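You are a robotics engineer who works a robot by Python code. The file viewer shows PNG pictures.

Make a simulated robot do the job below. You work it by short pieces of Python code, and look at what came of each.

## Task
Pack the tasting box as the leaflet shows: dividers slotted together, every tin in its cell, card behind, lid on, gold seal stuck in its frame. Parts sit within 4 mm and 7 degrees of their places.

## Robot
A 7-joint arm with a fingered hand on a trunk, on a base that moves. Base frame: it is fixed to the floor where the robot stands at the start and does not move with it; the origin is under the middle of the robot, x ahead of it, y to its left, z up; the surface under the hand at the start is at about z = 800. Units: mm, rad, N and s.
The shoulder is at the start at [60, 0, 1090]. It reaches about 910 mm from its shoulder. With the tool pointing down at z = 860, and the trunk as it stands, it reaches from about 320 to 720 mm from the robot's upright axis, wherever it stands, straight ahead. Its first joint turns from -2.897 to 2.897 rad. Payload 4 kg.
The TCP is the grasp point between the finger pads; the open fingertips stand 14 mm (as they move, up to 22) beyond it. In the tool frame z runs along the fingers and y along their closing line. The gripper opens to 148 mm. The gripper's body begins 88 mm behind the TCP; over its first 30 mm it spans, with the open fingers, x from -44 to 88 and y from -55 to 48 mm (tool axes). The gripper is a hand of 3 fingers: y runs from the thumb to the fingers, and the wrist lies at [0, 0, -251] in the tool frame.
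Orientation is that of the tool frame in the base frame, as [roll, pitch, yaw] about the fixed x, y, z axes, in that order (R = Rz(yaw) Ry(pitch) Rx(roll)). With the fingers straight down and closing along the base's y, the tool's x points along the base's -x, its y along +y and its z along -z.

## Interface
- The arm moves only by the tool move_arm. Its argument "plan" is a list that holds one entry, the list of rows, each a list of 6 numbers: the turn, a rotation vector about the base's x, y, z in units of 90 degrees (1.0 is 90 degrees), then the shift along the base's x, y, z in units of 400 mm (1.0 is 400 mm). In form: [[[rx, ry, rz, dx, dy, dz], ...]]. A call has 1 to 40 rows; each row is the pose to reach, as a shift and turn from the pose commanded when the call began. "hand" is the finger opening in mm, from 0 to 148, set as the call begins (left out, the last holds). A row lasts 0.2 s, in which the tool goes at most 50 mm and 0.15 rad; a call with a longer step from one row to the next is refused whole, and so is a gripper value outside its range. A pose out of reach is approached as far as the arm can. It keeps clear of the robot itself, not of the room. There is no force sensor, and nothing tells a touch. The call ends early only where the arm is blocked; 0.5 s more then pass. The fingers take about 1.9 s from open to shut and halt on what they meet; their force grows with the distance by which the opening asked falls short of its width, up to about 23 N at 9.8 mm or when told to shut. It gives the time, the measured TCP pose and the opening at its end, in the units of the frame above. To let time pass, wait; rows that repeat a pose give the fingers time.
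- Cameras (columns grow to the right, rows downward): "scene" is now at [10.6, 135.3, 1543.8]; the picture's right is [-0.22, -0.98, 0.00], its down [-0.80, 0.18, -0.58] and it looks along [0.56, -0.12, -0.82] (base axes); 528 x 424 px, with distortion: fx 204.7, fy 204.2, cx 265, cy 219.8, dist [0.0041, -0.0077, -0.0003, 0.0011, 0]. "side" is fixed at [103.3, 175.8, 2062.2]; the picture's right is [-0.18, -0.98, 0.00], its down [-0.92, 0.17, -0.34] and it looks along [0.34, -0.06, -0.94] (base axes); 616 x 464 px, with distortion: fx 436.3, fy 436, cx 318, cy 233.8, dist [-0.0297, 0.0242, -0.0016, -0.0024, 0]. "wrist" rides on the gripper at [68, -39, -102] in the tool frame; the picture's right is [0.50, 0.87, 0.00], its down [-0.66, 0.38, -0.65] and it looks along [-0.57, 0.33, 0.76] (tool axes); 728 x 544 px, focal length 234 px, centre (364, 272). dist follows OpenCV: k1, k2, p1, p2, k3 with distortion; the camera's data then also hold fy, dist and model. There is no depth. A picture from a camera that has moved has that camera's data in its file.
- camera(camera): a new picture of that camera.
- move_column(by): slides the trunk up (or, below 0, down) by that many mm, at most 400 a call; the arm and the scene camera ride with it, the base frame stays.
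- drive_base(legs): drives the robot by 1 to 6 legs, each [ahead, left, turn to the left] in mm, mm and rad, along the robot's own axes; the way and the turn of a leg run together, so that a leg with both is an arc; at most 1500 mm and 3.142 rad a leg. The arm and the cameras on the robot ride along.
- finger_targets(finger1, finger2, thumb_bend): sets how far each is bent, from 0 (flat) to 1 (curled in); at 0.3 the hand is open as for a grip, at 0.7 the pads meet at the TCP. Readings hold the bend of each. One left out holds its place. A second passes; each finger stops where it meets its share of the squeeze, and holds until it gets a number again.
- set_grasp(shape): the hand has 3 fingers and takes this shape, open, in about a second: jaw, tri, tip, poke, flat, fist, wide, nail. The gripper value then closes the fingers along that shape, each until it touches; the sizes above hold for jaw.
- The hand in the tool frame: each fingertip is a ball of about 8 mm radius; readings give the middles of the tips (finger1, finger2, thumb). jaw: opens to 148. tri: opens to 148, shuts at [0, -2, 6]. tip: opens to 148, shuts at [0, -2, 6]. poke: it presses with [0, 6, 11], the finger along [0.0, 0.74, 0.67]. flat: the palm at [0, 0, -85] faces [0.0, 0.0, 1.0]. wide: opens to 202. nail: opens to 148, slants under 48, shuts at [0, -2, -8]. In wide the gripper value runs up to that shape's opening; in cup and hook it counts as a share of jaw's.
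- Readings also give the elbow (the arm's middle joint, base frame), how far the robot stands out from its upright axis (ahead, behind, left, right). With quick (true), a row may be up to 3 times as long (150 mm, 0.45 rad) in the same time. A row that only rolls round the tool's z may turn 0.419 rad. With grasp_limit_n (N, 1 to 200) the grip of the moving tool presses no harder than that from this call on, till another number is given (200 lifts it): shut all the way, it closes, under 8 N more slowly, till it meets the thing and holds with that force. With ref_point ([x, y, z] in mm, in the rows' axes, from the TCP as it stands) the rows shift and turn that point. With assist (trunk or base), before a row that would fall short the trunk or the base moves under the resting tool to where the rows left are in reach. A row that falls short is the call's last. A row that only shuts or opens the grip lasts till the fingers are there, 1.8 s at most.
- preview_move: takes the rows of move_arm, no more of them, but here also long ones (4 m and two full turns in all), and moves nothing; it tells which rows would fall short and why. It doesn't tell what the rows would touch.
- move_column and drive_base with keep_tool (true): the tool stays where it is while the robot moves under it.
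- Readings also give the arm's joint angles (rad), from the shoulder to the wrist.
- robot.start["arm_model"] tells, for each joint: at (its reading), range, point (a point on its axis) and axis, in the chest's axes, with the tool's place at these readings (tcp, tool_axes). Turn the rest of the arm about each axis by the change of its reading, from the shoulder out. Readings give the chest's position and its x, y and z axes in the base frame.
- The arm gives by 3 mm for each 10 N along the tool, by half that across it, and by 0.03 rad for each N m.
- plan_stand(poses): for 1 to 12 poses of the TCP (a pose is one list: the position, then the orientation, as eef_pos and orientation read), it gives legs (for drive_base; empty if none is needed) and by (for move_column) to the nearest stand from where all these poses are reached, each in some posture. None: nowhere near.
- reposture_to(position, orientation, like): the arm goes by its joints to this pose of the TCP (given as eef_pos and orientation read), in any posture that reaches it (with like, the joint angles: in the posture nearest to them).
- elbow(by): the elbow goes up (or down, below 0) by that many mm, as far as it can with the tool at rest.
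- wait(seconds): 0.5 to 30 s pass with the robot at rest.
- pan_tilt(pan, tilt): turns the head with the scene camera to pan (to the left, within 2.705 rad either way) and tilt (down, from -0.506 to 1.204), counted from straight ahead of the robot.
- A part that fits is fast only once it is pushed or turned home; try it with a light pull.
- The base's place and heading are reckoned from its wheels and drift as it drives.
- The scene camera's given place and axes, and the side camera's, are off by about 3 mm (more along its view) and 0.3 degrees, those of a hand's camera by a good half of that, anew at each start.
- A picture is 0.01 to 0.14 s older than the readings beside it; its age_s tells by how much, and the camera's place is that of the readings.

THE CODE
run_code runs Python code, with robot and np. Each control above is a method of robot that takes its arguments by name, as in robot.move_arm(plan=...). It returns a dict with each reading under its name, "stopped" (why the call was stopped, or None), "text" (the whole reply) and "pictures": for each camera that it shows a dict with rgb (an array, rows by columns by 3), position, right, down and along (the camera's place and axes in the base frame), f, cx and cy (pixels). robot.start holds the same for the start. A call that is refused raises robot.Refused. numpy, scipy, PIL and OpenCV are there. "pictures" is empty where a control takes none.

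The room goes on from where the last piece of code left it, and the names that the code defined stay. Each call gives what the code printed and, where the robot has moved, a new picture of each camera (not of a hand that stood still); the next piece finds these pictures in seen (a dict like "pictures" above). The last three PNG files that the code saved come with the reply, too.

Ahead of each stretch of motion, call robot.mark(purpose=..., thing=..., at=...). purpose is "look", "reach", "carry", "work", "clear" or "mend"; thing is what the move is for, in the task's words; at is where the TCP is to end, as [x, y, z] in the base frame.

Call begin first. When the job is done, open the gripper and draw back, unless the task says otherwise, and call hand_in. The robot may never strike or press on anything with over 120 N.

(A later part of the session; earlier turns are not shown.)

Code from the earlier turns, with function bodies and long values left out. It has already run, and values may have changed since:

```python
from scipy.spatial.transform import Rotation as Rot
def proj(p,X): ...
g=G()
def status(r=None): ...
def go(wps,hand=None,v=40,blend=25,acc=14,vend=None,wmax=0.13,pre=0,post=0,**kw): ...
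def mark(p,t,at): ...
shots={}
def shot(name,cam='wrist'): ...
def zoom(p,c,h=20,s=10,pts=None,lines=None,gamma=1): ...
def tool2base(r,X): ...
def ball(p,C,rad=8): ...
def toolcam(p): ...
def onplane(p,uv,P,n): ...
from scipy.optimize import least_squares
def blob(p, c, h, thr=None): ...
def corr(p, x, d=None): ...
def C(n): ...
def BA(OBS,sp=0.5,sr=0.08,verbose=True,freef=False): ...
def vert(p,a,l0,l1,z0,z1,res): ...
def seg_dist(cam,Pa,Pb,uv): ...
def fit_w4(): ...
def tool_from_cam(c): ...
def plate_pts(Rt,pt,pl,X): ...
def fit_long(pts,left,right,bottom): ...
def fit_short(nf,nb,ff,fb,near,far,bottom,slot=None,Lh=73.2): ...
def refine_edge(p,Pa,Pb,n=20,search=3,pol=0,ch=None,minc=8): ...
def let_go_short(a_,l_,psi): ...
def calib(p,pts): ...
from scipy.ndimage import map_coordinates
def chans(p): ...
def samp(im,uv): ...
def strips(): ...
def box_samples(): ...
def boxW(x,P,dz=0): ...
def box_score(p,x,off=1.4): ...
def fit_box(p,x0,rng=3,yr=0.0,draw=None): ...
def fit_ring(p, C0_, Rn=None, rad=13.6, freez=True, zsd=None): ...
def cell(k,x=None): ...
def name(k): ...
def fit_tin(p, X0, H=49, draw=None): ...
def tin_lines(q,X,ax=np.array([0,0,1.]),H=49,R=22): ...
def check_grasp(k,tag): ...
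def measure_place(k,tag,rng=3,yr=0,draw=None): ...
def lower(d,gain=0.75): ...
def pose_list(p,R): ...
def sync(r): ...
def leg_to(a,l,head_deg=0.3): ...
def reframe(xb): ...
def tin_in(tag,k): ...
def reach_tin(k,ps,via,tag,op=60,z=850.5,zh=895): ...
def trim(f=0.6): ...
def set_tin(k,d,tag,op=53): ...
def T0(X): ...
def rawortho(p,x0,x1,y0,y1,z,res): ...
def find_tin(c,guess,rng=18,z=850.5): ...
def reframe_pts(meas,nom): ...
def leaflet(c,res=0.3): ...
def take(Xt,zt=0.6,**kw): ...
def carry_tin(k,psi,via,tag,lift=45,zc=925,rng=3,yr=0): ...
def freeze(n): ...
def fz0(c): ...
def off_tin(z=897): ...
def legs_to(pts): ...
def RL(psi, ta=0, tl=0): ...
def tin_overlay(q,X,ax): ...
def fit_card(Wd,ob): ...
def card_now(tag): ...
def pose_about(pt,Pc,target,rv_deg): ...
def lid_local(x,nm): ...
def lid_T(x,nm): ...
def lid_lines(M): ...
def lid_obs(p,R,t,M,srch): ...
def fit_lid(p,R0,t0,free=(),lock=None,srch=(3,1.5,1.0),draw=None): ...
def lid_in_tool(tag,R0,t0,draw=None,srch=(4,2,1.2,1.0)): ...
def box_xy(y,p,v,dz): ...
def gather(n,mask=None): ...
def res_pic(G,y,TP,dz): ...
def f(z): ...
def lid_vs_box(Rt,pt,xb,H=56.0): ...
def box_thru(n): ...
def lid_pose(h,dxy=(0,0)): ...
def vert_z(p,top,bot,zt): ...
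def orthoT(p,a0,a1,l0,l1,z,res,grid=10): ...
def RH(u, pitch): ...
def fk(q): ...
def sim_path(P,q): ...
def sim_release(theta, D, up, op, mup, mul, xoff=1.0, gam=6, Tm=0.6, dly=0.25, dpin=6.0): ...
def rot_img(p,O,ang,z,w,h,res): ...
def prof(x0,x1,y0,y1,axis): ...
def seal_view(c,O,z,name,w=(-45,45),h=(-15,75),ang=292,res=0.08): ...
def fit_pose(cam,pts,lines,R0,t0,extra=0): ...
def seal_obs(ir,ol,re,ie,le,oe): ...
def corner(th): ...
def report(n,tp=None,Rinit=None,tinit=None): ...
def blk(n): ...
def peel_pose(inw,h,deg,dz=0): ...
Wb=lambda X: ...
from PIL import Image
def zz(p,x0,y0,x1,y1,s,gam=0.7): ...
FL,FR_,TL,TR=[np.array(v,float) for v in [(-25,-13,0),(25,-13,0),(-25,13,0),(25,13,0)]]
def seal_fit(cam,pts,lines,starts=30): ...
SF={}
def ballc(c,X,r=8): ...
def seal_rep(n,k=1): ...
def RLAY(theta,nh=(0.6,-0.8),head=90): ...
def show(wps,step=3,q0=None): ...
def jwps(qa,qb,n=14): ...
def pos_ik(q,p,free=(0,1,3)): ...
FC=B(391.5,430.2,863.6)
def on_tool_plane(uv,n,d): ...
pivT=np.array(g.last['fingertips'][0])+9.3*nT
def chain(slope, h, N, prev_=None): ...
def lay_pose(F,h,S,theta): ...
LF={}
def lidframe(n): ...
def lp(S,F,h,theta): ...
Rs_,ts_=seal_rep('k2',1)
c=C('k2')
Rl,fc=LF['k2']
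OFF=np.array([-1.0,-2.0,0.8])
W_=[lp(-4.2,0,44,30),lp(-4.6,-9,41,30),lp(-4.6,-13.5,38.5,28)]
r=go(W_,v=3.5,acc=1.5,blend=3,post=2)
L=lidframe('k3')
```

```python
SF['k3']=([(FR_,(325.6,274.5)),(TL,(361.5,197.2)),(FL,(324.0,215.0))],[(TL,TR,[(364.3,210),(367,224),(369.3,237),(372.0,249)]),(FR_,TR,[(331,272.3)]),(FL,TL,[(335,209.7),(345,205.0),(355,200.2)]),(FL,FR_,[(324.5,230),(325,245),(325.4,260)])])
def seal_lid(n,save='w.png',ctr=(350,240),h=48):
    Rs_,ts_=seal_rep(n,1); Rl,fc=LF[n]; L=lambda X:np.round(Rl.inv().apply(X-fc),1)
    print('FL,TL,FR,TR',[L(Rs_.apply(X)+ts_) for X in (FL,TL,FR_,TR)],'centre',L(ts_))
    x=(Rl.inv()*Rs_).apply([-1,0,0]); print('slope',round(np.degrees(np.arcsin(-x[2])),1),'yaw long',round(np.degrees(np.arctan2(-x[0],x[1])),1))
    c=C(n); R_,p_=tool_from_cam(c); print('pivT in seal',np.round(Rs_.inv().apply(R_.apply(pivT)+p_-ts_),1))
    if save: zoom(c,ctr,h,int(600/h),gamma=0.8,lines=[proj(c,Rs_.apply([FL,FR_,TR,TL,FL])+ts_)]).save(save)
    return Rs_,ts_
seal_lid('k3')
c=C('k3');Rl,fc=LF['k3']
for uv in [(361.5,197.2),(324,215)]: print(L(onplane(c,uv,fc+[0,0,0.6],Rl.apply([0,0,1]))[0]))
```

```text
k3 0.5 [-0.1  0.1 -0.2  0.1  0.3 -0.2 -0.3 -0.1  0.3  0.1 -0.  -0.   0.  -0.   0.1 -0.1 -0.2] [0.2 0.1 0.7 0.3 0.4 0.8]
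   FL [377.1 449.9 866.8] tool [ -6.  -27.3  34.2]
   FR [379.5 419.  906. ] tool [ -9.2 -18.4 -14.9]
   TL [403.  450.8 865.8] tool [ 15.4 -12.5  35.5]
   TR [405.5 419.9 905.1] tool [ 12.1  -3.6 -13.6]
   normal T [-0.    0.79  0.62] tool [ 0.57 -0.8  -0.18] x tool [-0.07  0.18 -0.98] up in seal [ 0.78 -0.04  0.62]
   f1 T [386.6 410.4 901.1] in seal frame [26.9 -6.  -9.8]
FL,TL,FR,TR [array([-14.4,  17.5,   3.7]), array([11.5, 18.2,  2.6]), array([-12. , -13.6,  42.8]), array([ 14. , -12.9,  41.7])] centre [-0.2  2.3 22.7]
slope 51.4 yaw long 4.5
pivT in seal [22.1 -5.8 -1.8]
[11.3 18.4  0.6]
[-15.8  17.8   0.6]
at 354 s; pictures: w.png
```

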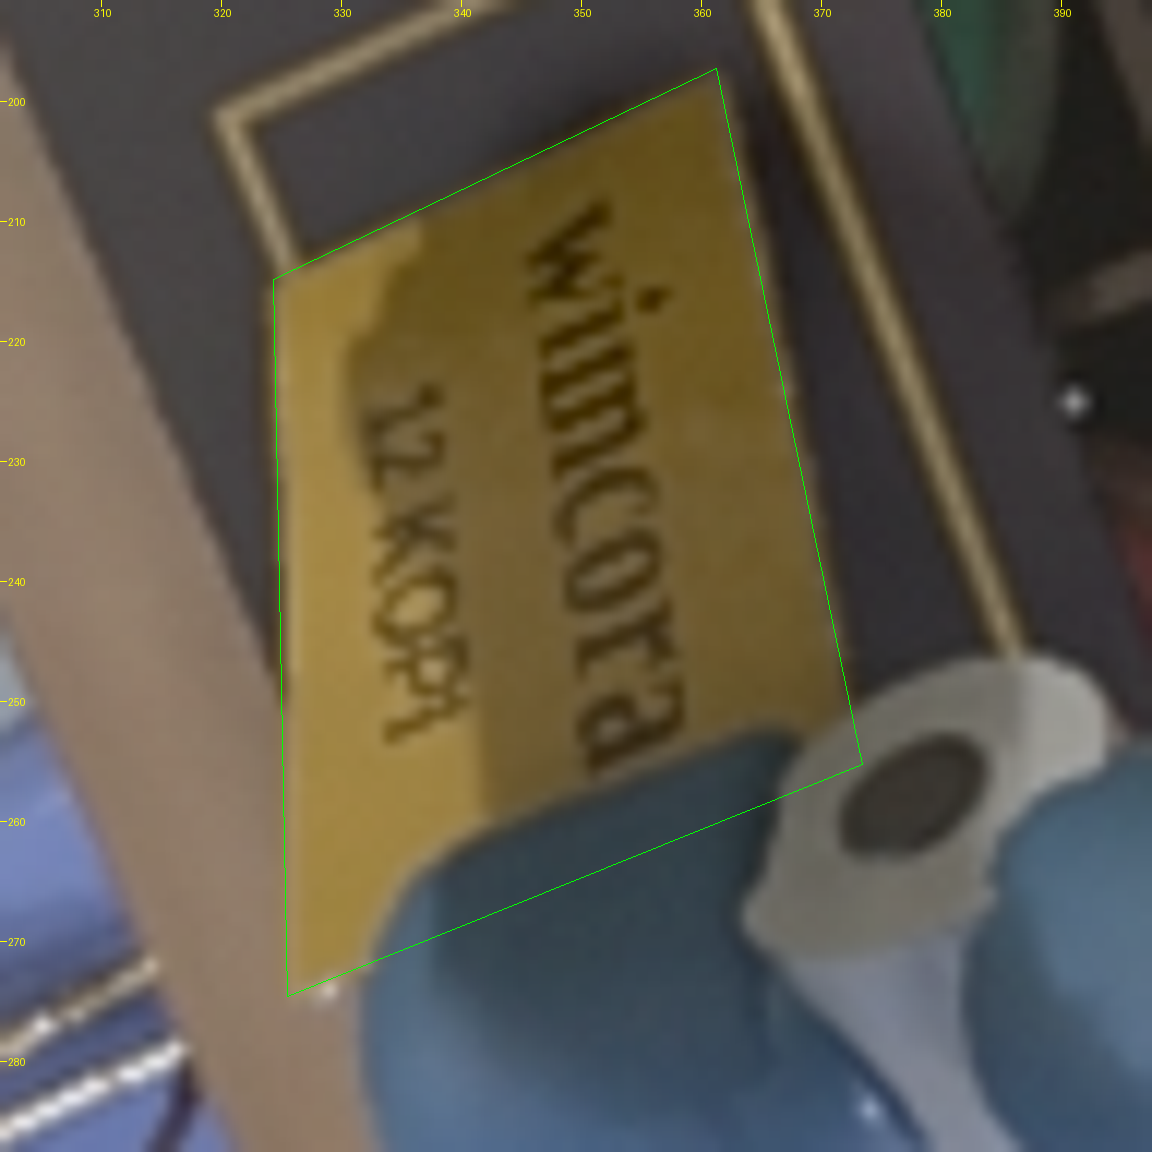

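```python
OFF=np.array([-1.2,-1.5,1.2])
W_=[lp(-4.2,-15.3,37.6,25),lp(-4.0,-17,35.5,20),lp(-4.0,-18.3,32.4,12)]
mark('carry','gold seal',W_[-1][0])
r=go(W_,v=2.5,acc=1.5,blend=2,wmax=0.035,post=3)
shot('k4'); shot('k4s','scene')
L=lidframe('k4')
zoom(shots['k4'],(350,230),60,10,gamma=0.8).save('w.png')
```

```text
t 356.8 T [401.5 407.2 883.1] err [ 1.7 -0.3  1.2] rot err deg [-0.05 -0.38 -0.04] open 38.3 stop None
  tips [[-9.2, -6.2, -14.6], [-18.1, 11.2, 6.0], [-0.6, -54.0, 6.2]] q [-0.302, 0.407, 0.164, 2.182, 0.26, 0.476, 1.178] chest [47.8, 194.5, 1089.0]
{'ha+': (43, 0.08), 'ha-': (40, -0.03), 'hl-': (33, 0.01), 'wb+': (11, -0.3), 'wf+': (40, 0.12), 'wl-': (19, 0.02), 'fb+': (12, 0.0), 'ff+': (3, -0.21), 'fl+': (9, -0.02), 'fl-': (3, 0.0)} 250
frame [391.3 432.1 862.4] [ 0.02 -0.58  0.38]
S,F,h: tips [array([ -3.3, -28.1,  34.5]), array([ -0.7, -42.9,  10.4]), array([-23.8,  19.3,  23.2])] pivot [ -3.3 -18.9  33.2]
at 357 s; pictures: scene, wrist, side, w.png
```

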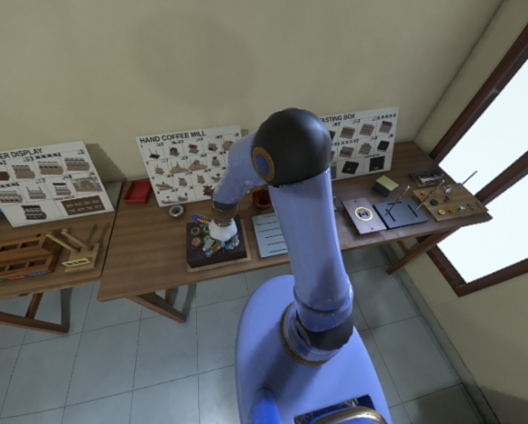

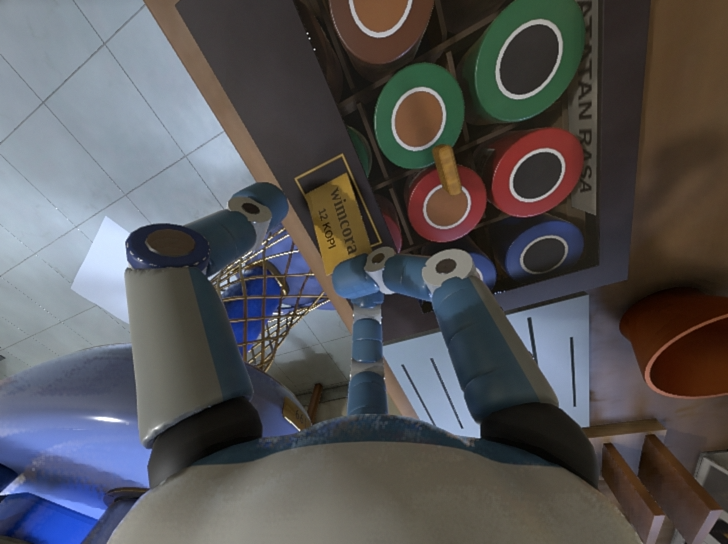

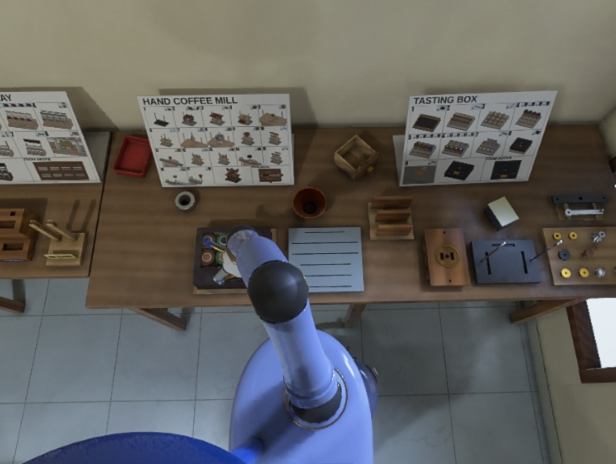

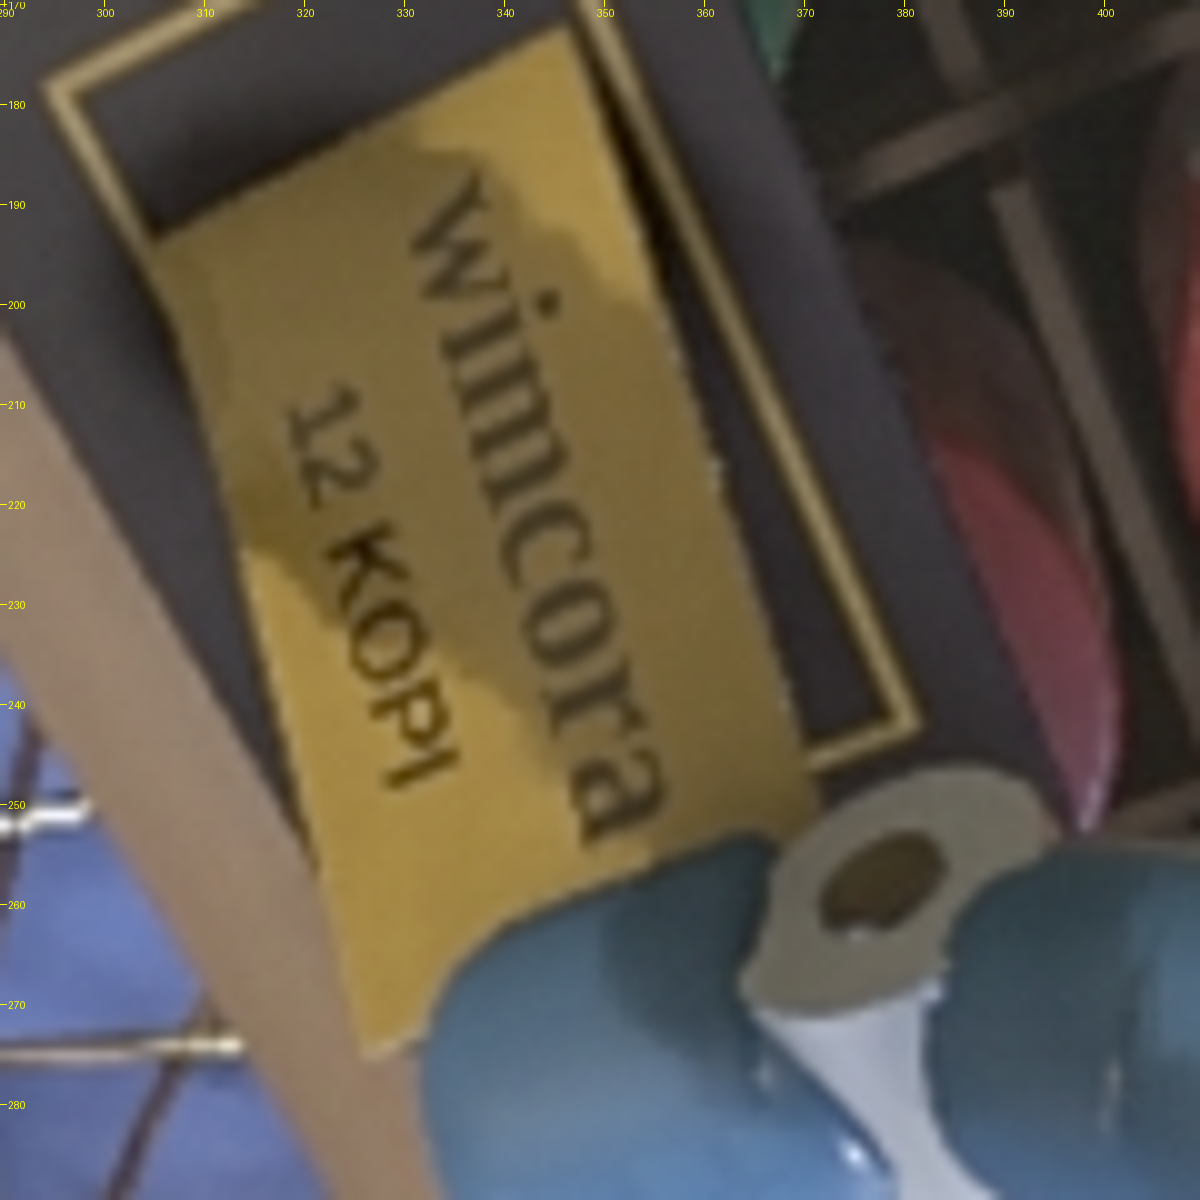

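```python
c=C('k4');Rl,fc=LF['k4']
def subedge(c,p0,p1,n=30,w=3.0,sign=1):
    # strongest yellow edge across a segment
    p0,p1=np.array(p0,float),np.array(p1,float);d=(p1-p0)/np.linalg.norm(p1-p0);nn=np.array([-d[1],d[0]])
    im=c['rgb'].astype(float);Y=(im[...,0]+im[...,1])/2-im[...,2]
    out=[]
    for s_ in np.linspace(0,1,n):
        o=p0+(p1-p0)*s_;t=np.arange(-w,w+.01,0.1);P_=o+t[:,None]*nn
        v=sum(map_coordinates(Y,[P_[:,1]+k*d[1],P_[:,0]+k*d[0]],order=3) for k in (-1,0,1))
        gr=np.abs(np.gradient(v));out.append(P_[np.argmax(gr)])
    return np.array(out)
top=subedge(c,(347.3,174),(371,248),26); foot=subedge(c,(305.5,196),(325.5,273),27); left=subedge(c,(307,192.3),(344,173),10)
def dev(P_):
    d=P_[-1]-P_[0];d/=np.linalg.norm(d);return np.round((P_-P_[0])@np.array([-d[1],d[0]]),1)
print(dev(top));print(dev(foot));print(dev(left))
SF['k4']=([(FR_,(326,275.5)),(TL,(346.5,171.7)),(FL,(304.5,193.6))],[(TL,TR,list(map(tuple,top[::4]))),(FR_,TR,[(331,273)]),(FL,TL,list(map(tuple,left[::3]))),(FL,FR_,list(map(tuple,foot[::4])))])
seal_lid('k4',ctr=(345,225),h=60)
for uv in [(346.5,171.7),(304.5,193.6)]: print(L(onplane(c,uv,fc+[0,0,0.6],Rl.apply([0,0,1]))[0]))
```

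```text
[ 0.  -0.2 -0.5 -1.  -1.1 -1.1 -0.6 -0.9 -0.8 -0.6 -0.7 -0.5 -0.7 -0.4 -0.5 -0.6 -0.5 -0.3 -0.1 -0.1 -0.1 -0.1  0.  -0.1  0.6  0. ]
[ 0.  -0.3 -1.1 -1.1 -1.3 -1.5 -1.6 -1.7 -1.6 -1.6 -1.3 -1.3 -1.2 -1.  -1.  -0.9 -0.9 -0.8 -0.8 -0.9 -0.8 -0.5 -0.7 -0.4 -0.1 -0.1  0. ]
[ 0.  -0.2 -0.3 -0.2 -0.4 -0.2  0.  -0.2 -0.1  0. ]
k4 6.7 [ 0.  -0.  -0.4  0.3  0.3 -0.2  0.2 -0.9 -0.5 -0.3 -0.1  0.3  1.1 -0.4  0.5  0.1  0.1 -0.1  1.7  0.1 -0.4 -0.3 -0.2 -0.4 -0. ] [0.2 0.1 0.4 0.2 0.5 0.8]
   FL [378.5 449.5 865.5] tool [  5.2 -42.9  25.4]
   FR [381.  413.3 899.9] tool [ -9.  -18.1 -15.6]
   TL [404.5 450.2 864.3] tool [ 26.5 -28.1  26.9]
   TR [407.  413.9 898.6] tool [ 12.3  -3.3 -14.1]
   normal T [0.02 0.69 0.73] tool [ 0.5  -0.66 -0.57] x tool [-0.28  0.49 -0.82] up in seal [ 0.69 -0.05  0.73]
   f1 T [387.8 403.9 896.9] in seal frame [30.1 -6.3 -8.5]
FL,TL,FR,TR [array([-12.7,  17.5,   3.2]), array([13.3, 18. ,  1.7]), array([-10.1, -18.7,  37.6]), array([ 15.9, -18.3,  36.1])] centre [ 1.6 -0.4 19.6]
slope 43.4 yaw long 4.1
pivT in seal [22.5 -6.  -3.1]
[13.3 18.   0.6]
[-13.9  17.4   0.6]
at 357 s; pictures: w.png
```

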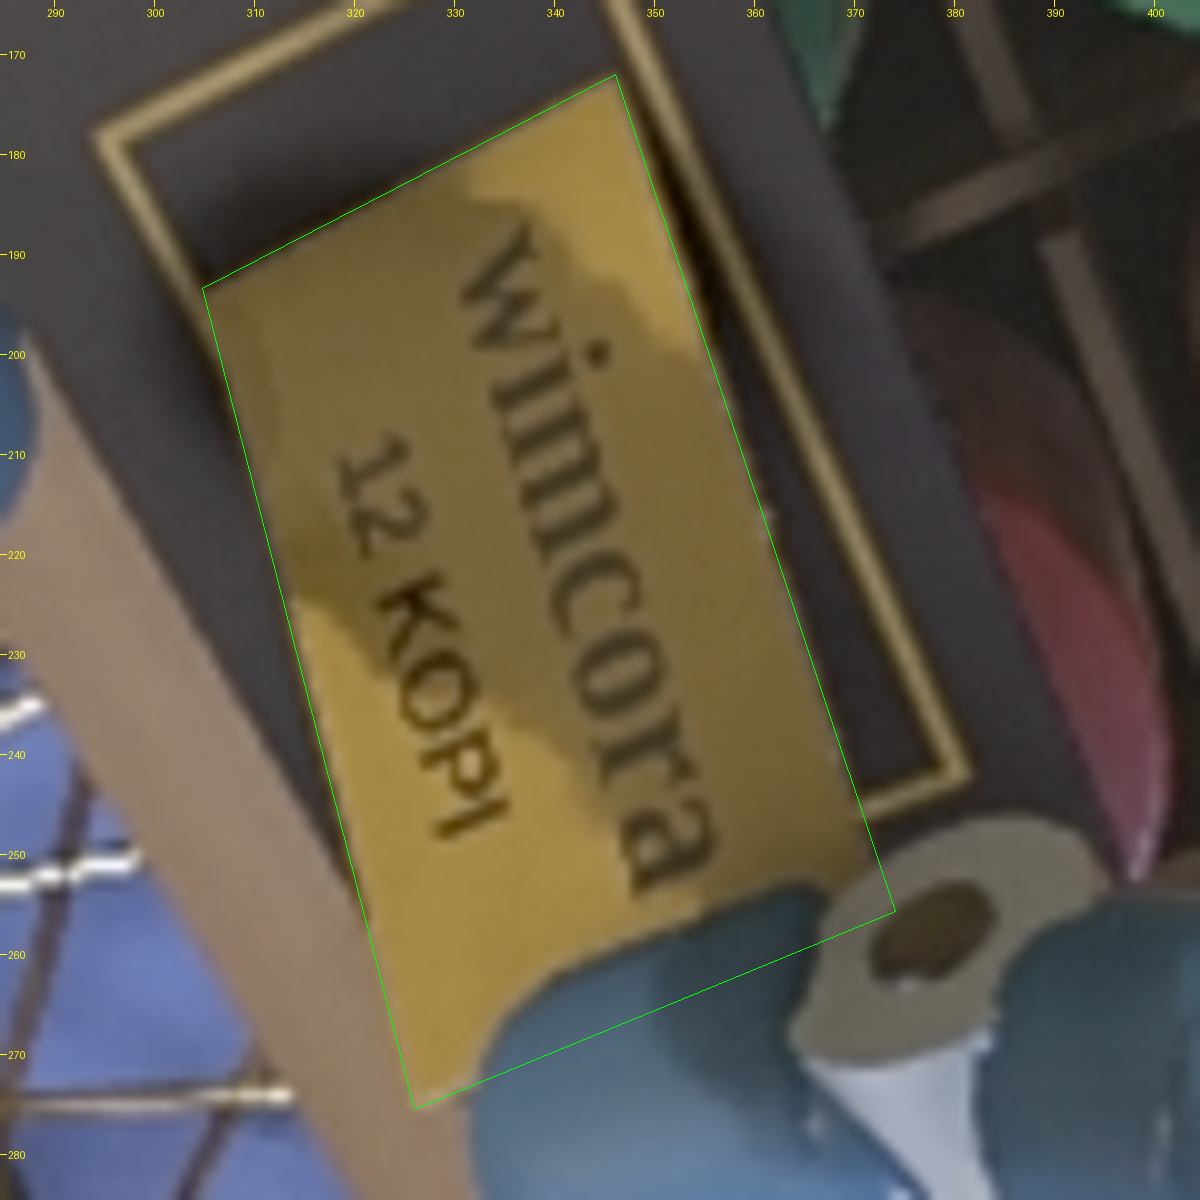

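```python
W=Image.new('RGB',(1500,1000))
for i,n in enumerate(['k3','k4']):
    W.paste(zz(shots[n],295,160,370,260,10,0.7),(750*i,0))
W.save('w.png')
def chain_fit(n,top,foot,left,corners,N=5,wid=26.5,Ls=None,h0=0.8,reg=0.02):
    c=C(n);Rl,fc=LF[n];Ls=np.ones(N)*50/N if Ls is None else np.array(Ls,float);N=len(Ls)
    def geo(z):
        R=Rl*Rot.from_euler('zy',[z[3],z[4]],degrees=True);s_=np.radians(z[5:5+N])
        mid=np.c_[np.zeros(N+1),-np.r_[0,np.cumsum(Ls*np.cos(s_))],np.r_[0,np.cumsum(Ls*np.sin(s_))]]
        o=fc+Rl.apply(z[:3]);w_=z[5+N]/2
        return R.apply(mid+[w_,0,0])+o,R.apply(mid-[w_,0,0])+o
    def pd_(poly,P_):
        uv=proj(c,poly);out=[]
        for q in P_:
            a,b=uv[:-1],uv[1:];d=b-a;t=np.clip(((q-a)*d).sum(1)/(d*d).sum(1),0,1);e=q-(a+t[:,None]*d);k=np.argmin((e*e).sum(1))
            out.append((d[k,0]*e[k,1]-d[k,1]*e[k,0])/np.linalg.norm(d[k]))
        return out
    def f(z):
        tp,ft=geo(z);r=pd_(tp,top)+pd_(ft,foot)+pd_(np.array([ft[0],tp[0]]),left)
        for nm,uv in corners: r+=list(2*(proj(c,{'FR':ft[-1],'TR':tp[-1],'FL':ft[0],'TL':tp[0]}[nm])[0]-uv))
        return np.r_[r,reg*np.diff(z[5:5+N]),(z[2]-h0)*1.0,(z[5+N]-wid)*1.0,z[4]*0.2]
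    so=least_squares(f,np.r_[0,18,1,0,0,np.ones(N)*42,wid],loss='soft_l1',f_scale=0.3)
    z=so.x;print(N,'edge S,F,h',np.round(z[:3],1),'yaw,roll',np.round(z[3:5],1),'slopes',np.round(z[5:5+N]),'w',round(z[5+N],1),'cost',round(so.cost,2))
    tp,ft=geo(z);Lx=lambda X:np.round(Rl.inv().apply(X-fc),1);print('   right end',Lx(ft[-1]),Lx(tp[-1]))
    return tp,ft
for N in (3,4,5,6,8): chain_fit('k4',top[:-2],foot,left,[('FR',(326,275.5))],N=N)
c3=C('k3');top3=subedge(c3,(362,200),(371.5,247),17); foot3=subedge(c3,(324,218),(325.6,272),19); left3=subedge(c3,(327,213.5),(359,198.3),10)
print(dev(top3),dev(foot3))
for N in (5,): chain_fit('k3',top3,foot3,left3,[('FR',(325.6,274.5))],N=N)
```

```text
3 edge S,F,h [-0.7 17.7  0.3] yaw,roll [1.4 1.2] slopes [35. 43. 42.] w 27.3 cost 1.51
   right end [-12.7 -21.1  32.4] [ 14.6 -20.4  31.9]
4 edge S,F,h [-1.  17.7  0.2] yaw,roll [1.4 0.8] slopes [28. 43. 40. 43.] w 27.6 cost 1.28
   right end [-13.4 -21.6  31.2] [ 14.2 -21.   30.8]
5 edge S,F,h [-1.1 17.6  0.2] yaw,roll [1.4 0.6] slopes [22. 42. 41. 39. 43.] w 27.8 cost 1.23
   right end [-13.7 -21.9  30.6] [ 14.1 -21.2  30.3]
6 edge S,F,h [-1.1 17.7  0.4] yaw,roll [1.4 0.5] slopes [17. 41. 41. 40. 39. 43.] w 27.8 cost 1.16
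   right end [-13.8 -22.   30.3] [ 14.  -21.3  30.1]
8 edge S,F,h [-1.2 17.7  0.6] yaw,roll [1.4 0.4] slopes [ 8. 39. 39. 42. 40. 38. 42. 43.] w 27.9 cost 1.09
   right end [-14.  -22.2  29.9] [ 13.9 -21.5  29.7]
[ 0.   0.1 -0.1 -0.  -0.1 -0.3 -0.1 -0.3 -0.1 -0.  -0.  -0.1 -0.2 -0.1  0.1 -0.1 -0. ] [ 0.  -0.  -0.  -0.1 -0.2 -0.7 -0.5 -0.6 -0.6 -0.6 -0.6 -0.5 -0.5 -0.4 -0.4 -0.4 -0.3 -0.2 -0. ]
5 edge S,F,h [-2.1 18.   0.8] yaw,roll [1.4 2. ] slopes [52. 47. 51. 52. 53.] w 26.7 cost 0.28
   right end [-13.3 -14.   39.9] [ 13.4 -13.3  39. ]
at 357 s; pictures: w.png
```

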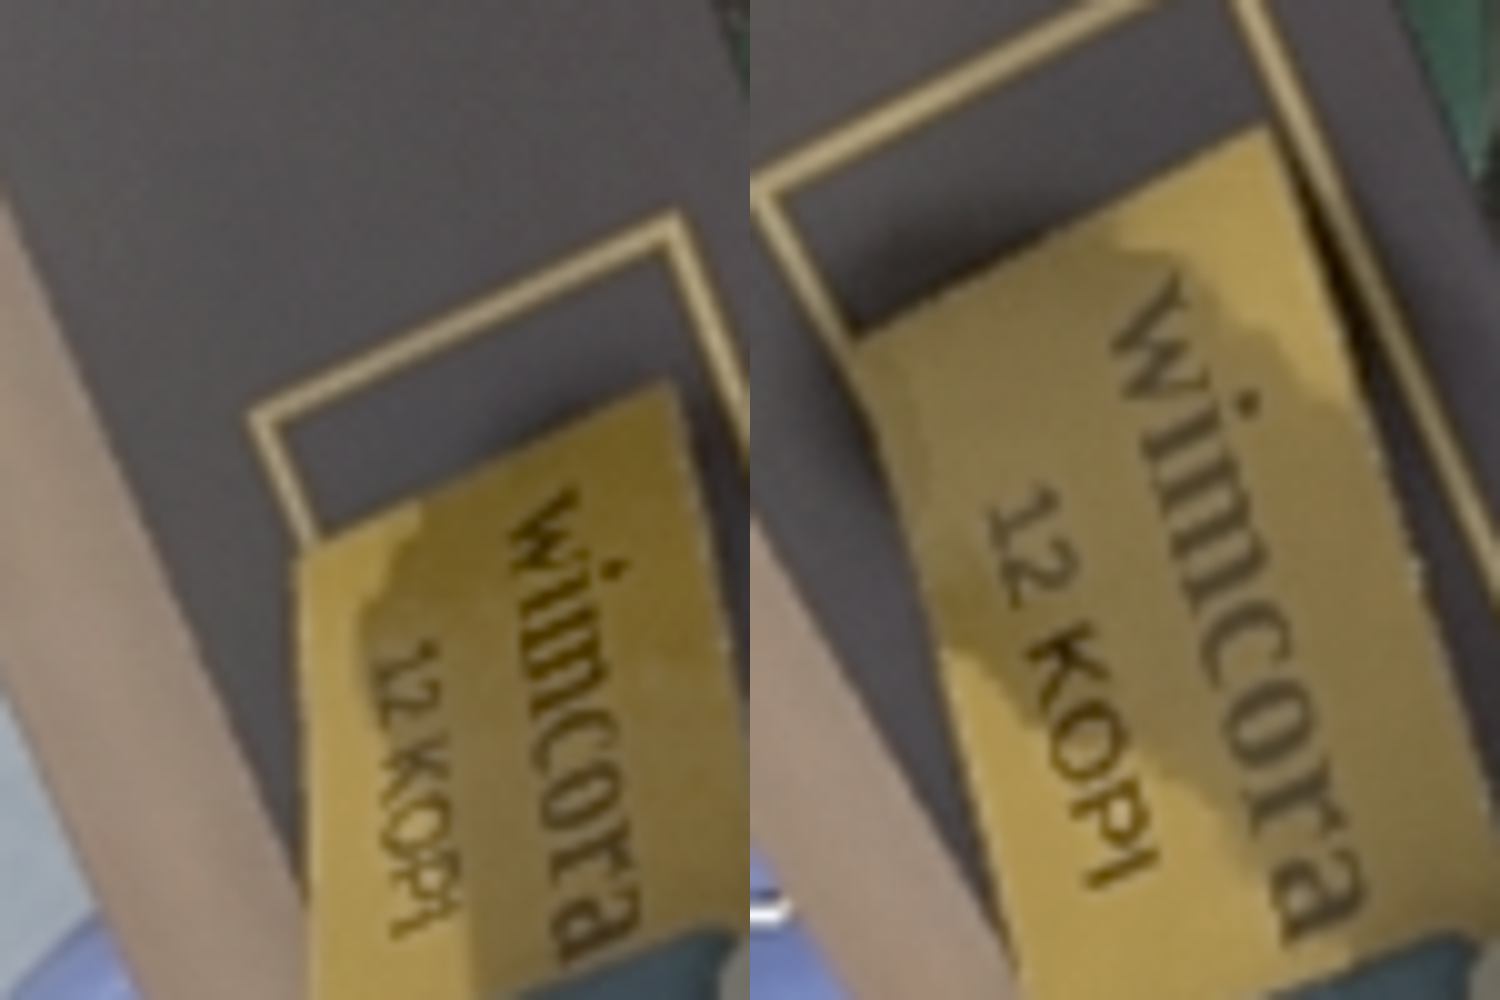

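```python
r=robot.finger_targets(thumb_bend=0.3); g.last=r; status(r)
OFF=np.array([-0.6,-2.0,1.6])
W_=[lp(-3.7,-17.0,31.5,9),lp(-3.7,-18.8,27.2,0),lp(-3.7,-21,22.3,-10)]
for p_,R_ in W_: print([np.round((R_.apply(x)+p_-FC)@g.W+OFF,1) for x in g.last['fingertips']])
mark('carry','gold seal',W_[-1][0])
r=go(W_,v=2.5,acc=1.5,blend=2,wmax=0.035,post=3)
shot('k5'); shot('k5s','scene')
L=lidframe('k5')
zoom(shots['k5'],(335,225),75,8,gamma=0.8).save('w.png')
```

```text
t 358.1 T [401.5 407.2 883.1] err [ 1.7 -0.3  1.2] rot err deg [-0.05 -0.38 -0.04] open 55.2 stop None
  tips [[-9.2, -6.2, -14.6], [-18.1, 11.2, 6.0], [-0.5, -72.1, 8.0]] q [-0.3, 0.407, 0.166, 2.182, 0.26, 0.476, 1.178] chest [47.8, 194.5, 1089.0]
[array([ -3.7, -26.1,  33.3]), array([ -0.8, -42. ,   9.9]), array([-34.8,  35.4,  20.2])]
[array([ -3.7, -27.5,  30.4]), array([ -0.8, -46.9,   9.8]), array([-34.8,  31.2,   7.8])]
[array([ -3.7, -29. ,  27. ]), array([ -0.8, -51.7,  10.1]), array([-34.8,  24.9,  -5.5])]
t 361.4 T [401.1 399.9 878. ] err [ 1.6 -1.   3.4] rot err deg [-0.15 -0.33 -0.16] open 66.4 stop None
  tips [[-9.2, -6.2, -14.6], [-18.1, 11.2, 6.0], [0.0, -83.4, 5.6]] q [-0.744, 0.511, -0.124, 2.012, -0.127, 0.728, 1.689] chest [47.8, 194.6, 1089.0]
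{'ha+': (37, 0.1), 'ha-': (35, -0.02), 'hl-': (10, 0.06), 'wb+': (27, -0.32), 'wf+': (26, 0.18), 'wl-': (10, -0.04), 'fb+': (10, -0.08), 'ff+': (5, -0.25), 'fl+': (9, -0.0), 'fl-': (1, 0.15)} 194
frame [392.4 431.9 863.5] [-0.05 -0.26  0.46]
S,F,h: tips [array([ -3.9, -29.5,  27.9]), array([ -1.3, -52.2,  11. ]), array([-40.4,  34.5,  -4. ])] pivot [ -3.8 -21.5  23.2]
at 361 s; pictures: scene, wrist, side, w.png
```

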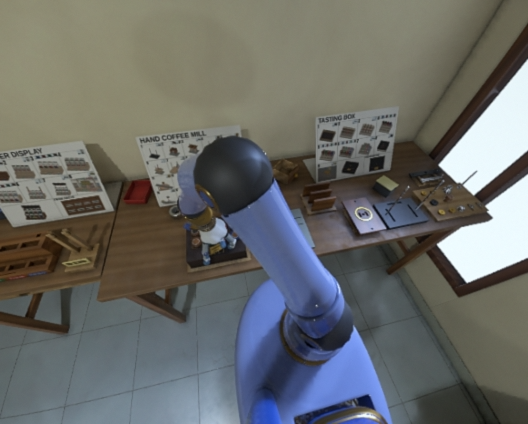

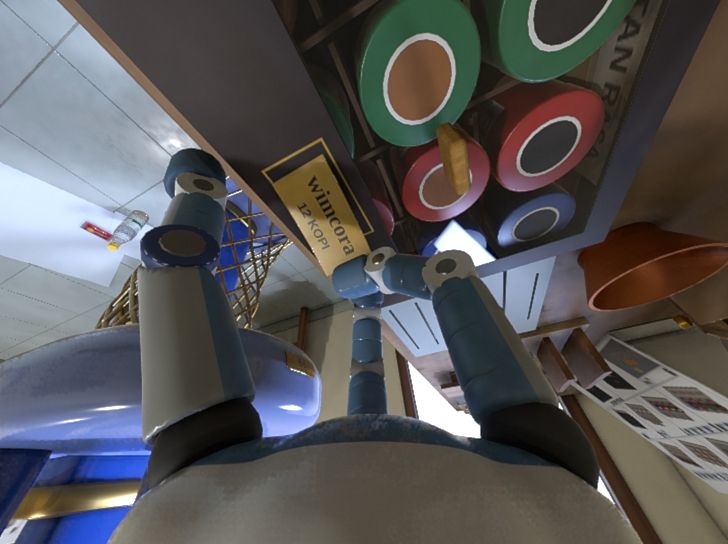

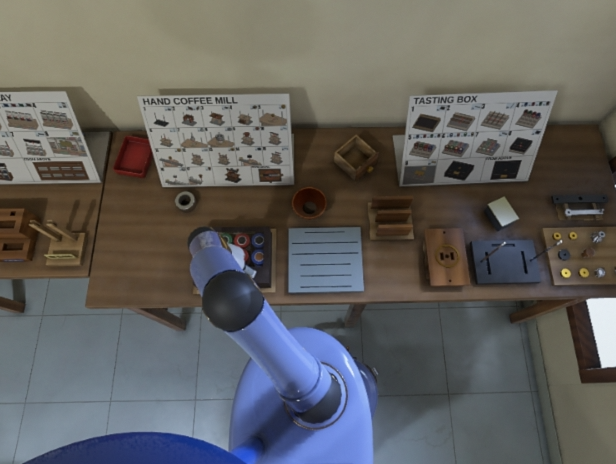

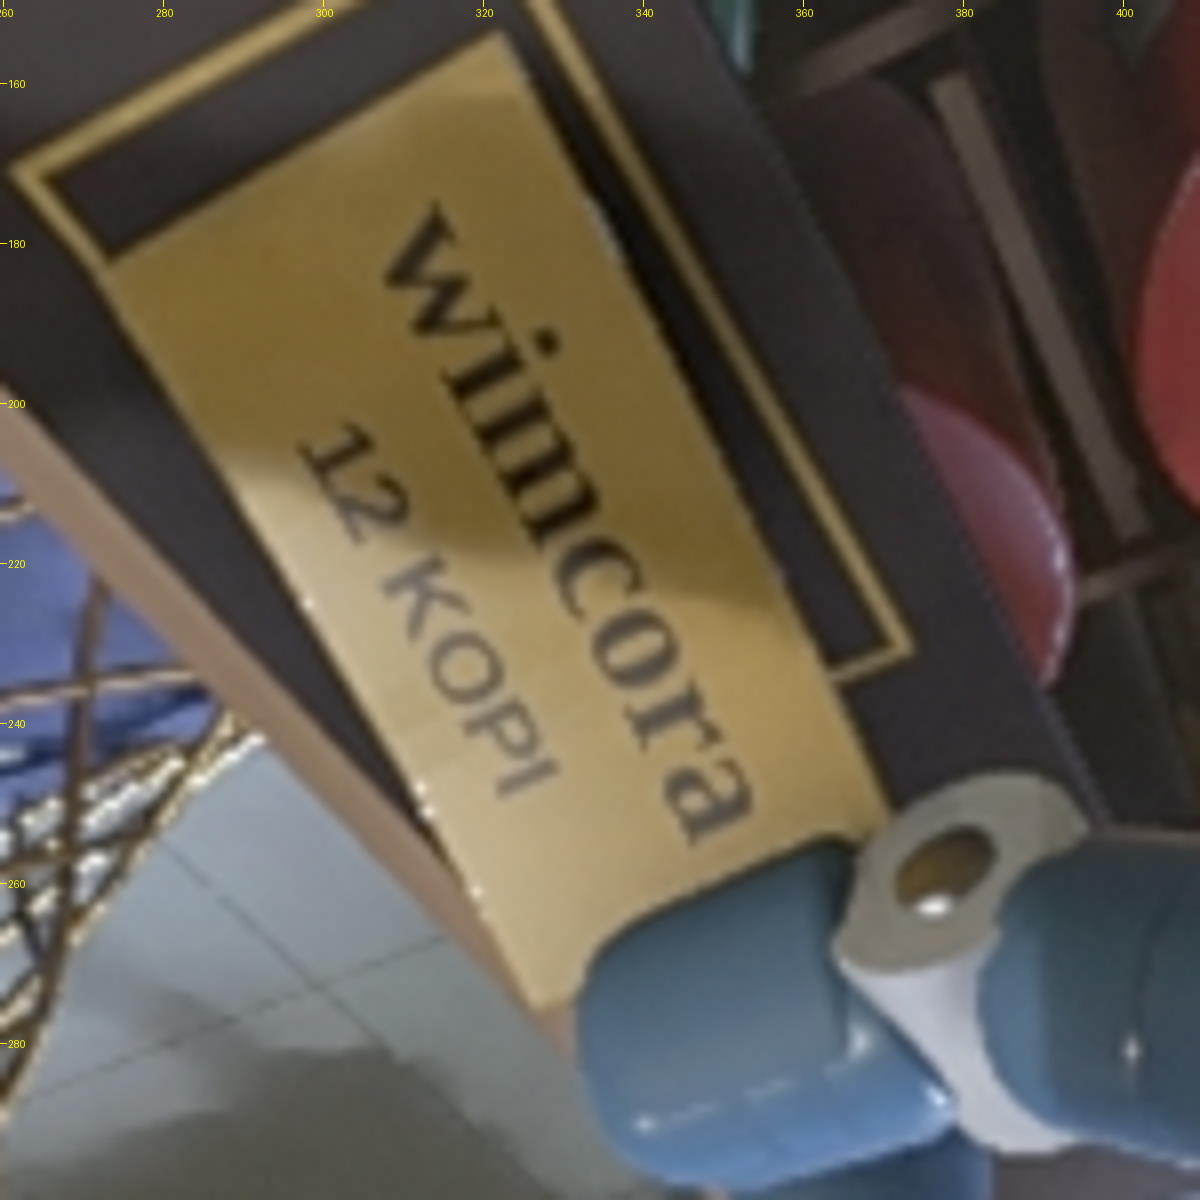

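```python
c=C('k5');Rl,fc=LF['k5']
def subedge2(c,p0,p1,n=30,w=2.5):
    p0,p1=np.array(p0,float),np.array(p1,float);d=(p1-p0)/np.linalg.norm(p1-p0);nn=np.array([-d[1],d[0]])
    im=c['rgb'].astype(float);Y=(im[...,0]+im[...,1])/2
    out=[]
    for s_ in np.linspace(0,1,n):
        o=p0+(p1-p0)*s_;t=np.arange(-w,w+.01,0.1);P_=o+t[:,None]*nn
        v=sum(map_coordinates(Y,[P_[:,1]+k*d[1],P_[:,0]+k*d[0]],order=3) for k in (-1,0,1))
        gr=np.abs(np.gradient(v));out.append(P_[np.argmax(gr)])
    return np.array(out)
top=subedge2(c,(324.5,158),(370,249),24,2); foot=subedge2(c,(278.5,192),(325,273),22,3); left=subedge2(c,(276,181),(319,154.7),10,2)
print(dev(top));print(dev(foot));print(dev(left))
for N in (1,3,5): tp,ft=chain_fit('k5',top,foot,left,[('FR',(326.7,276.0))],N=N,wid=26.8)
zoom(c,(320,215),75,8,gamma=0.8,pts=np.r_[top,foot,left],lines=[proj(c,np.r_[tp,ft[::-1],tp[:1]])]).save('w.png')
zoom(c,(345,262),30,16,gamma=0.7).save('w2.png')
zoom(shots['k5s'],(216,248),22,20,gamma=0.7).save('s.png')
```

```text
[ 0.   0.2 -0.1  0.  -0.3 -0.7 -0.8 -0.5 -0.7 -0.7 -0.7 -0.7 -0.8 -0.7 -0.8 -0.6 -1.1 -0.6 -0.7 -0.7 -0.7 -0.4 -0.3  0. ]
[ 0.  -0.2 -0.3 -0.5 -0.7 -0.9 -0.9 -1.1 -1.  -1.  -1.  -1.  -1.  -1.  -1.  -0.8 -0.8 -0.8 -0.6 -0.4 -0.3 -0. ]
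[ 0.   0.  -0.  -0.1 -0.   0.1  0.1  0.   0.1 -0. ]
1 edge S,F,h [-0.9 21.2  0.8] yaw,roll [2.  0.9] slopes [27.] w 27.1 cost 1.96
   right end [-12.5 -23.7  23.8] [ 14.5 -22.7  23.4]
3 edge S,F,h [-1.2 21.3  1. ] yaw,roll [1.7 1.5] slopes [22. 27. 30.] w 27.1 cost 0.57
   right end [-12.8 -23.7  23.7] [ 14.3 -22.9  23. ]
5 edge S,F,h [-1.2 21.3  1. ] yaw,roll [1.7 1.5] slopes [22. 24. 27. 30. 30.] w 27.1 cost 0.6
   right end [-12.8 -23.7  23.7] [ 14.3 -22.9  23. ]
at 361 s; pictures: w.png, w2.png, s.png
```

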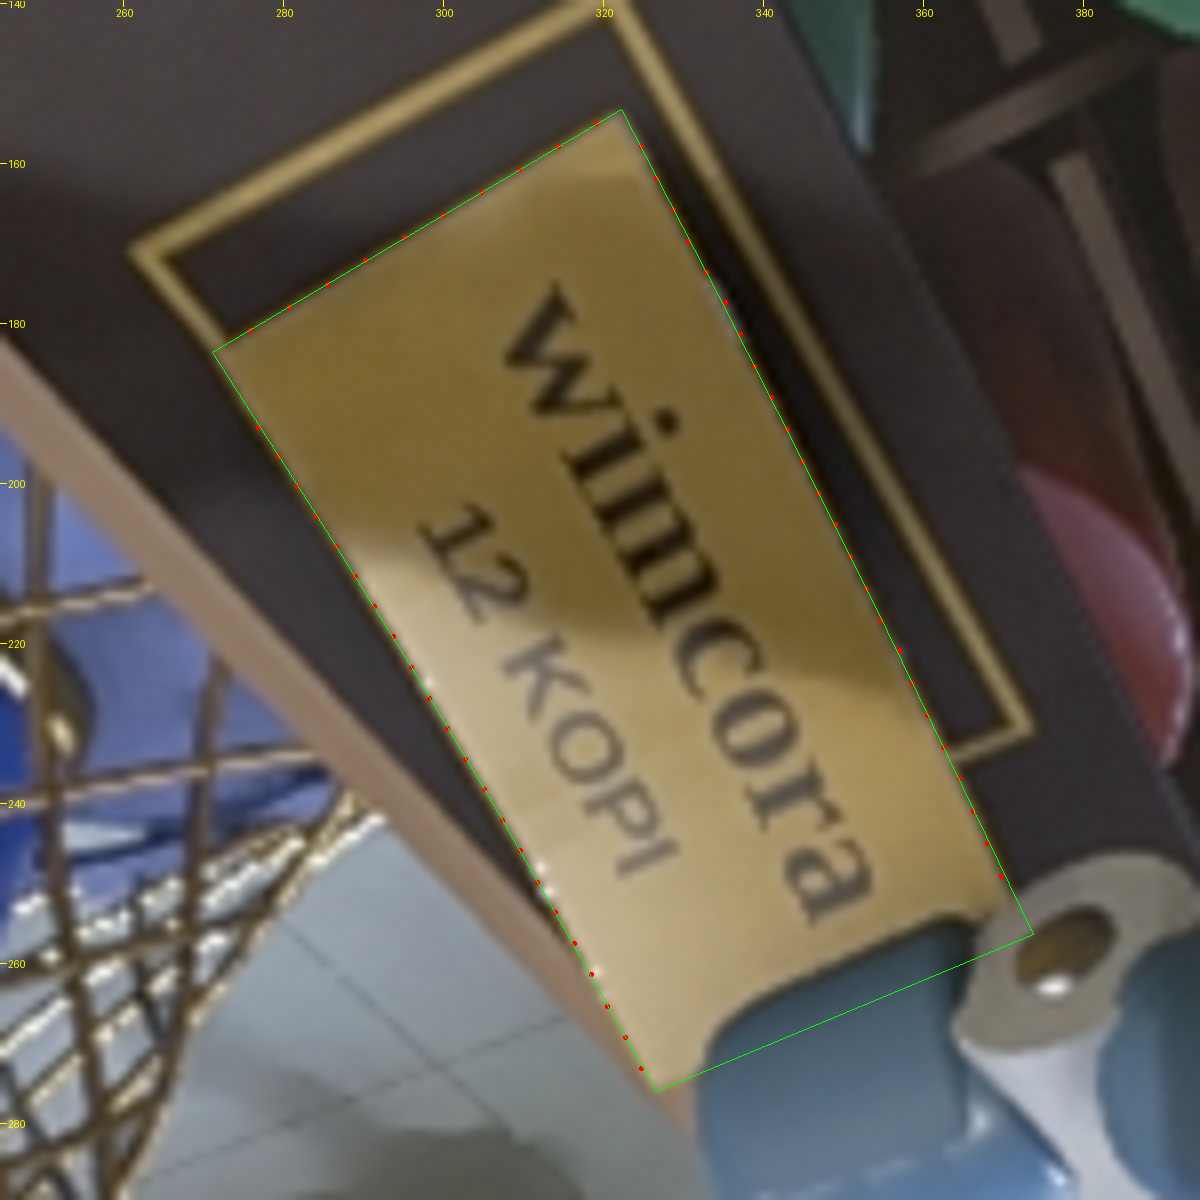

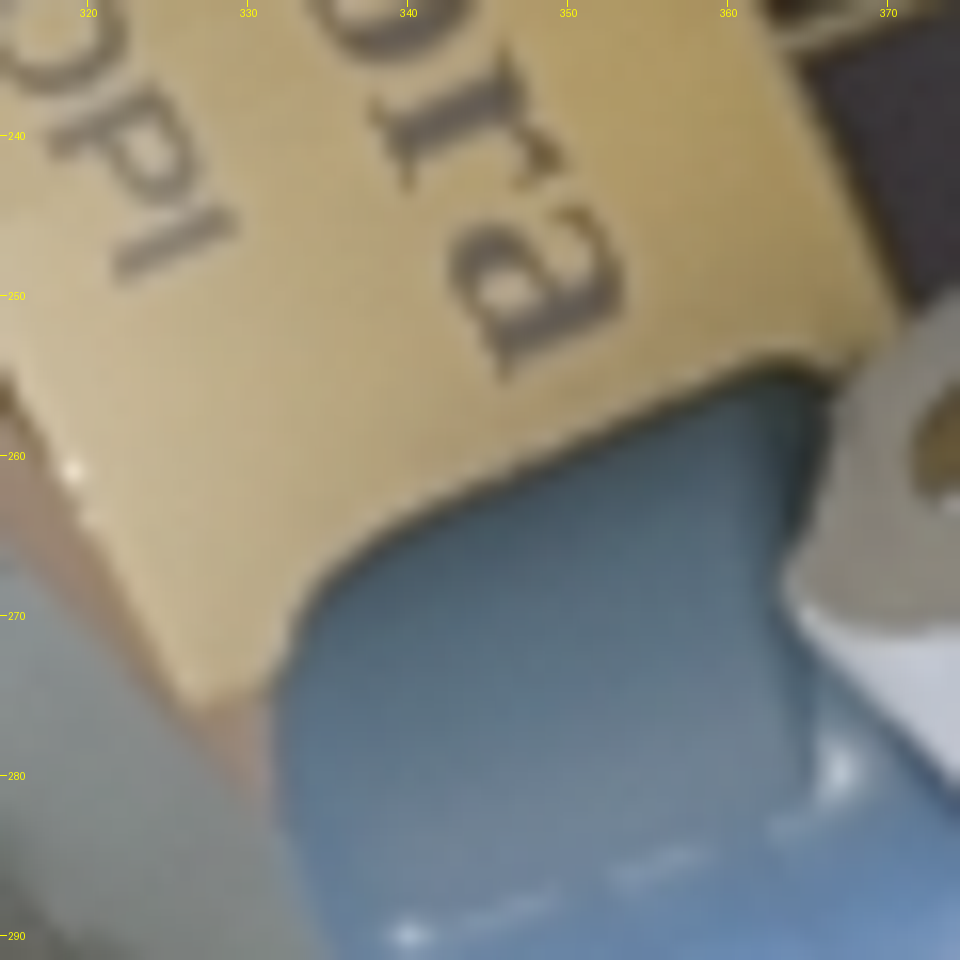

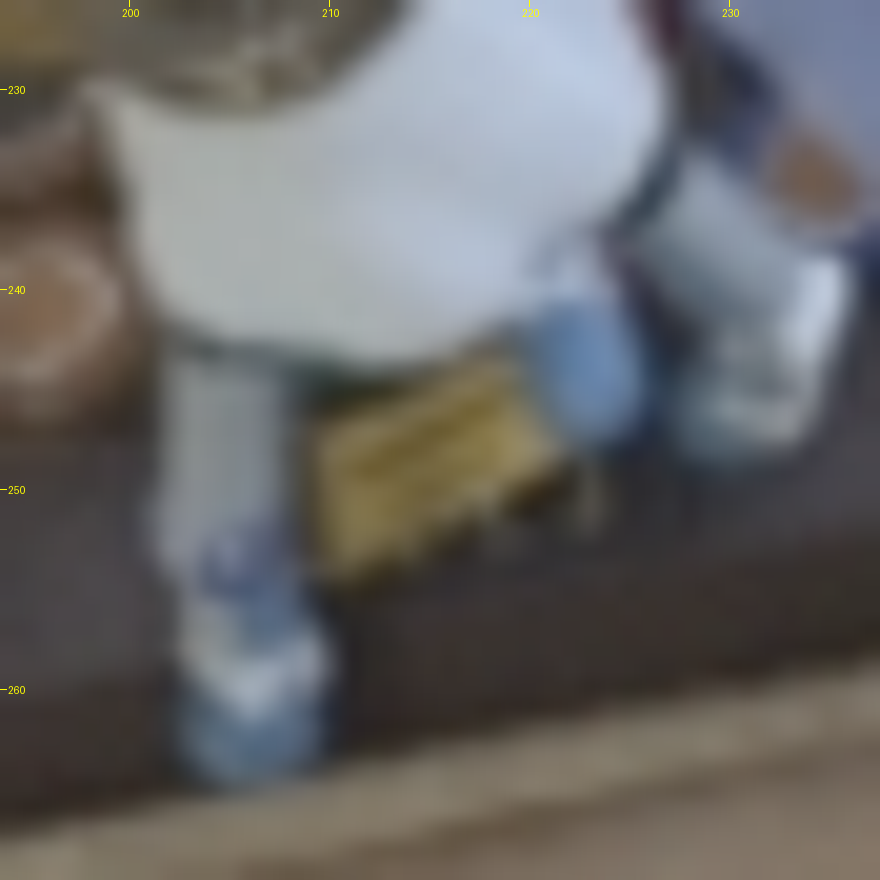

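```python
OFF=np.array([-0.7,-2.0,0.8])
def onarc(sig,theta,Fe=21.5,S=-3.8): return lp(S,Fe-49.2*np.cos(np.radians(sig)),49.2*np.sin(np.radians(sig))+0.5,theta)
W_=[onarc(38,-6),onarc(50,0),onarc(60,5),onarc(66,10)]
mark('mend','gold seal',W_[-1][0])
r=go(W_,v=5,acc=2,blend=3,wmax=0.05,post=1)
shot('k6'); L=lidframe('k6')
zoom(shots['k6'],(345,235),60,10,gamma=0.8).save('w.png')
```

```text
t 363.9 T [399.7 427.2 894.8] err [ 0.2 -0.1 -0.8] rot err deg [-0.21 -0.35 -0.22] open 65.5 stop None
  tips [[-9.2, -6.2, -14.6], [-18.1, 11.2, 6.0], [0.0, -83.4, 5.6]] q [-0.433, 0.396, 0.094, 2.129, 0.215, 0.536, 1.297] chest [47.8, 194.5, 1089.0]
{'ha+': (50, 0.08), 'ha-': (35, 0.0), 'hl+': (14, 0.06), 'hl-': (5, 0.14), 'wb+': (16, -0.32), 'wf+': (35, 0.12), 'wl+': (10, -0.13), 'wl-': (19, -0.01), 'fb+': (14, -0.05), 'ff+': (2, 0.0), 'fl+': (5, -0.07)} 250
frame [391.6 431.9 863. ] [ 0.09 -0.43  0.36]
S,F,h: tips [array([-3.8, -7.6, 46.8]), array([ -1.2, -23.2,  23.2]), array([-40.3,  63.5,  38.6])] pivot [-3.8  1.5 45.2]
at 364 s; pictures: scene, wrist, side, w.png
```

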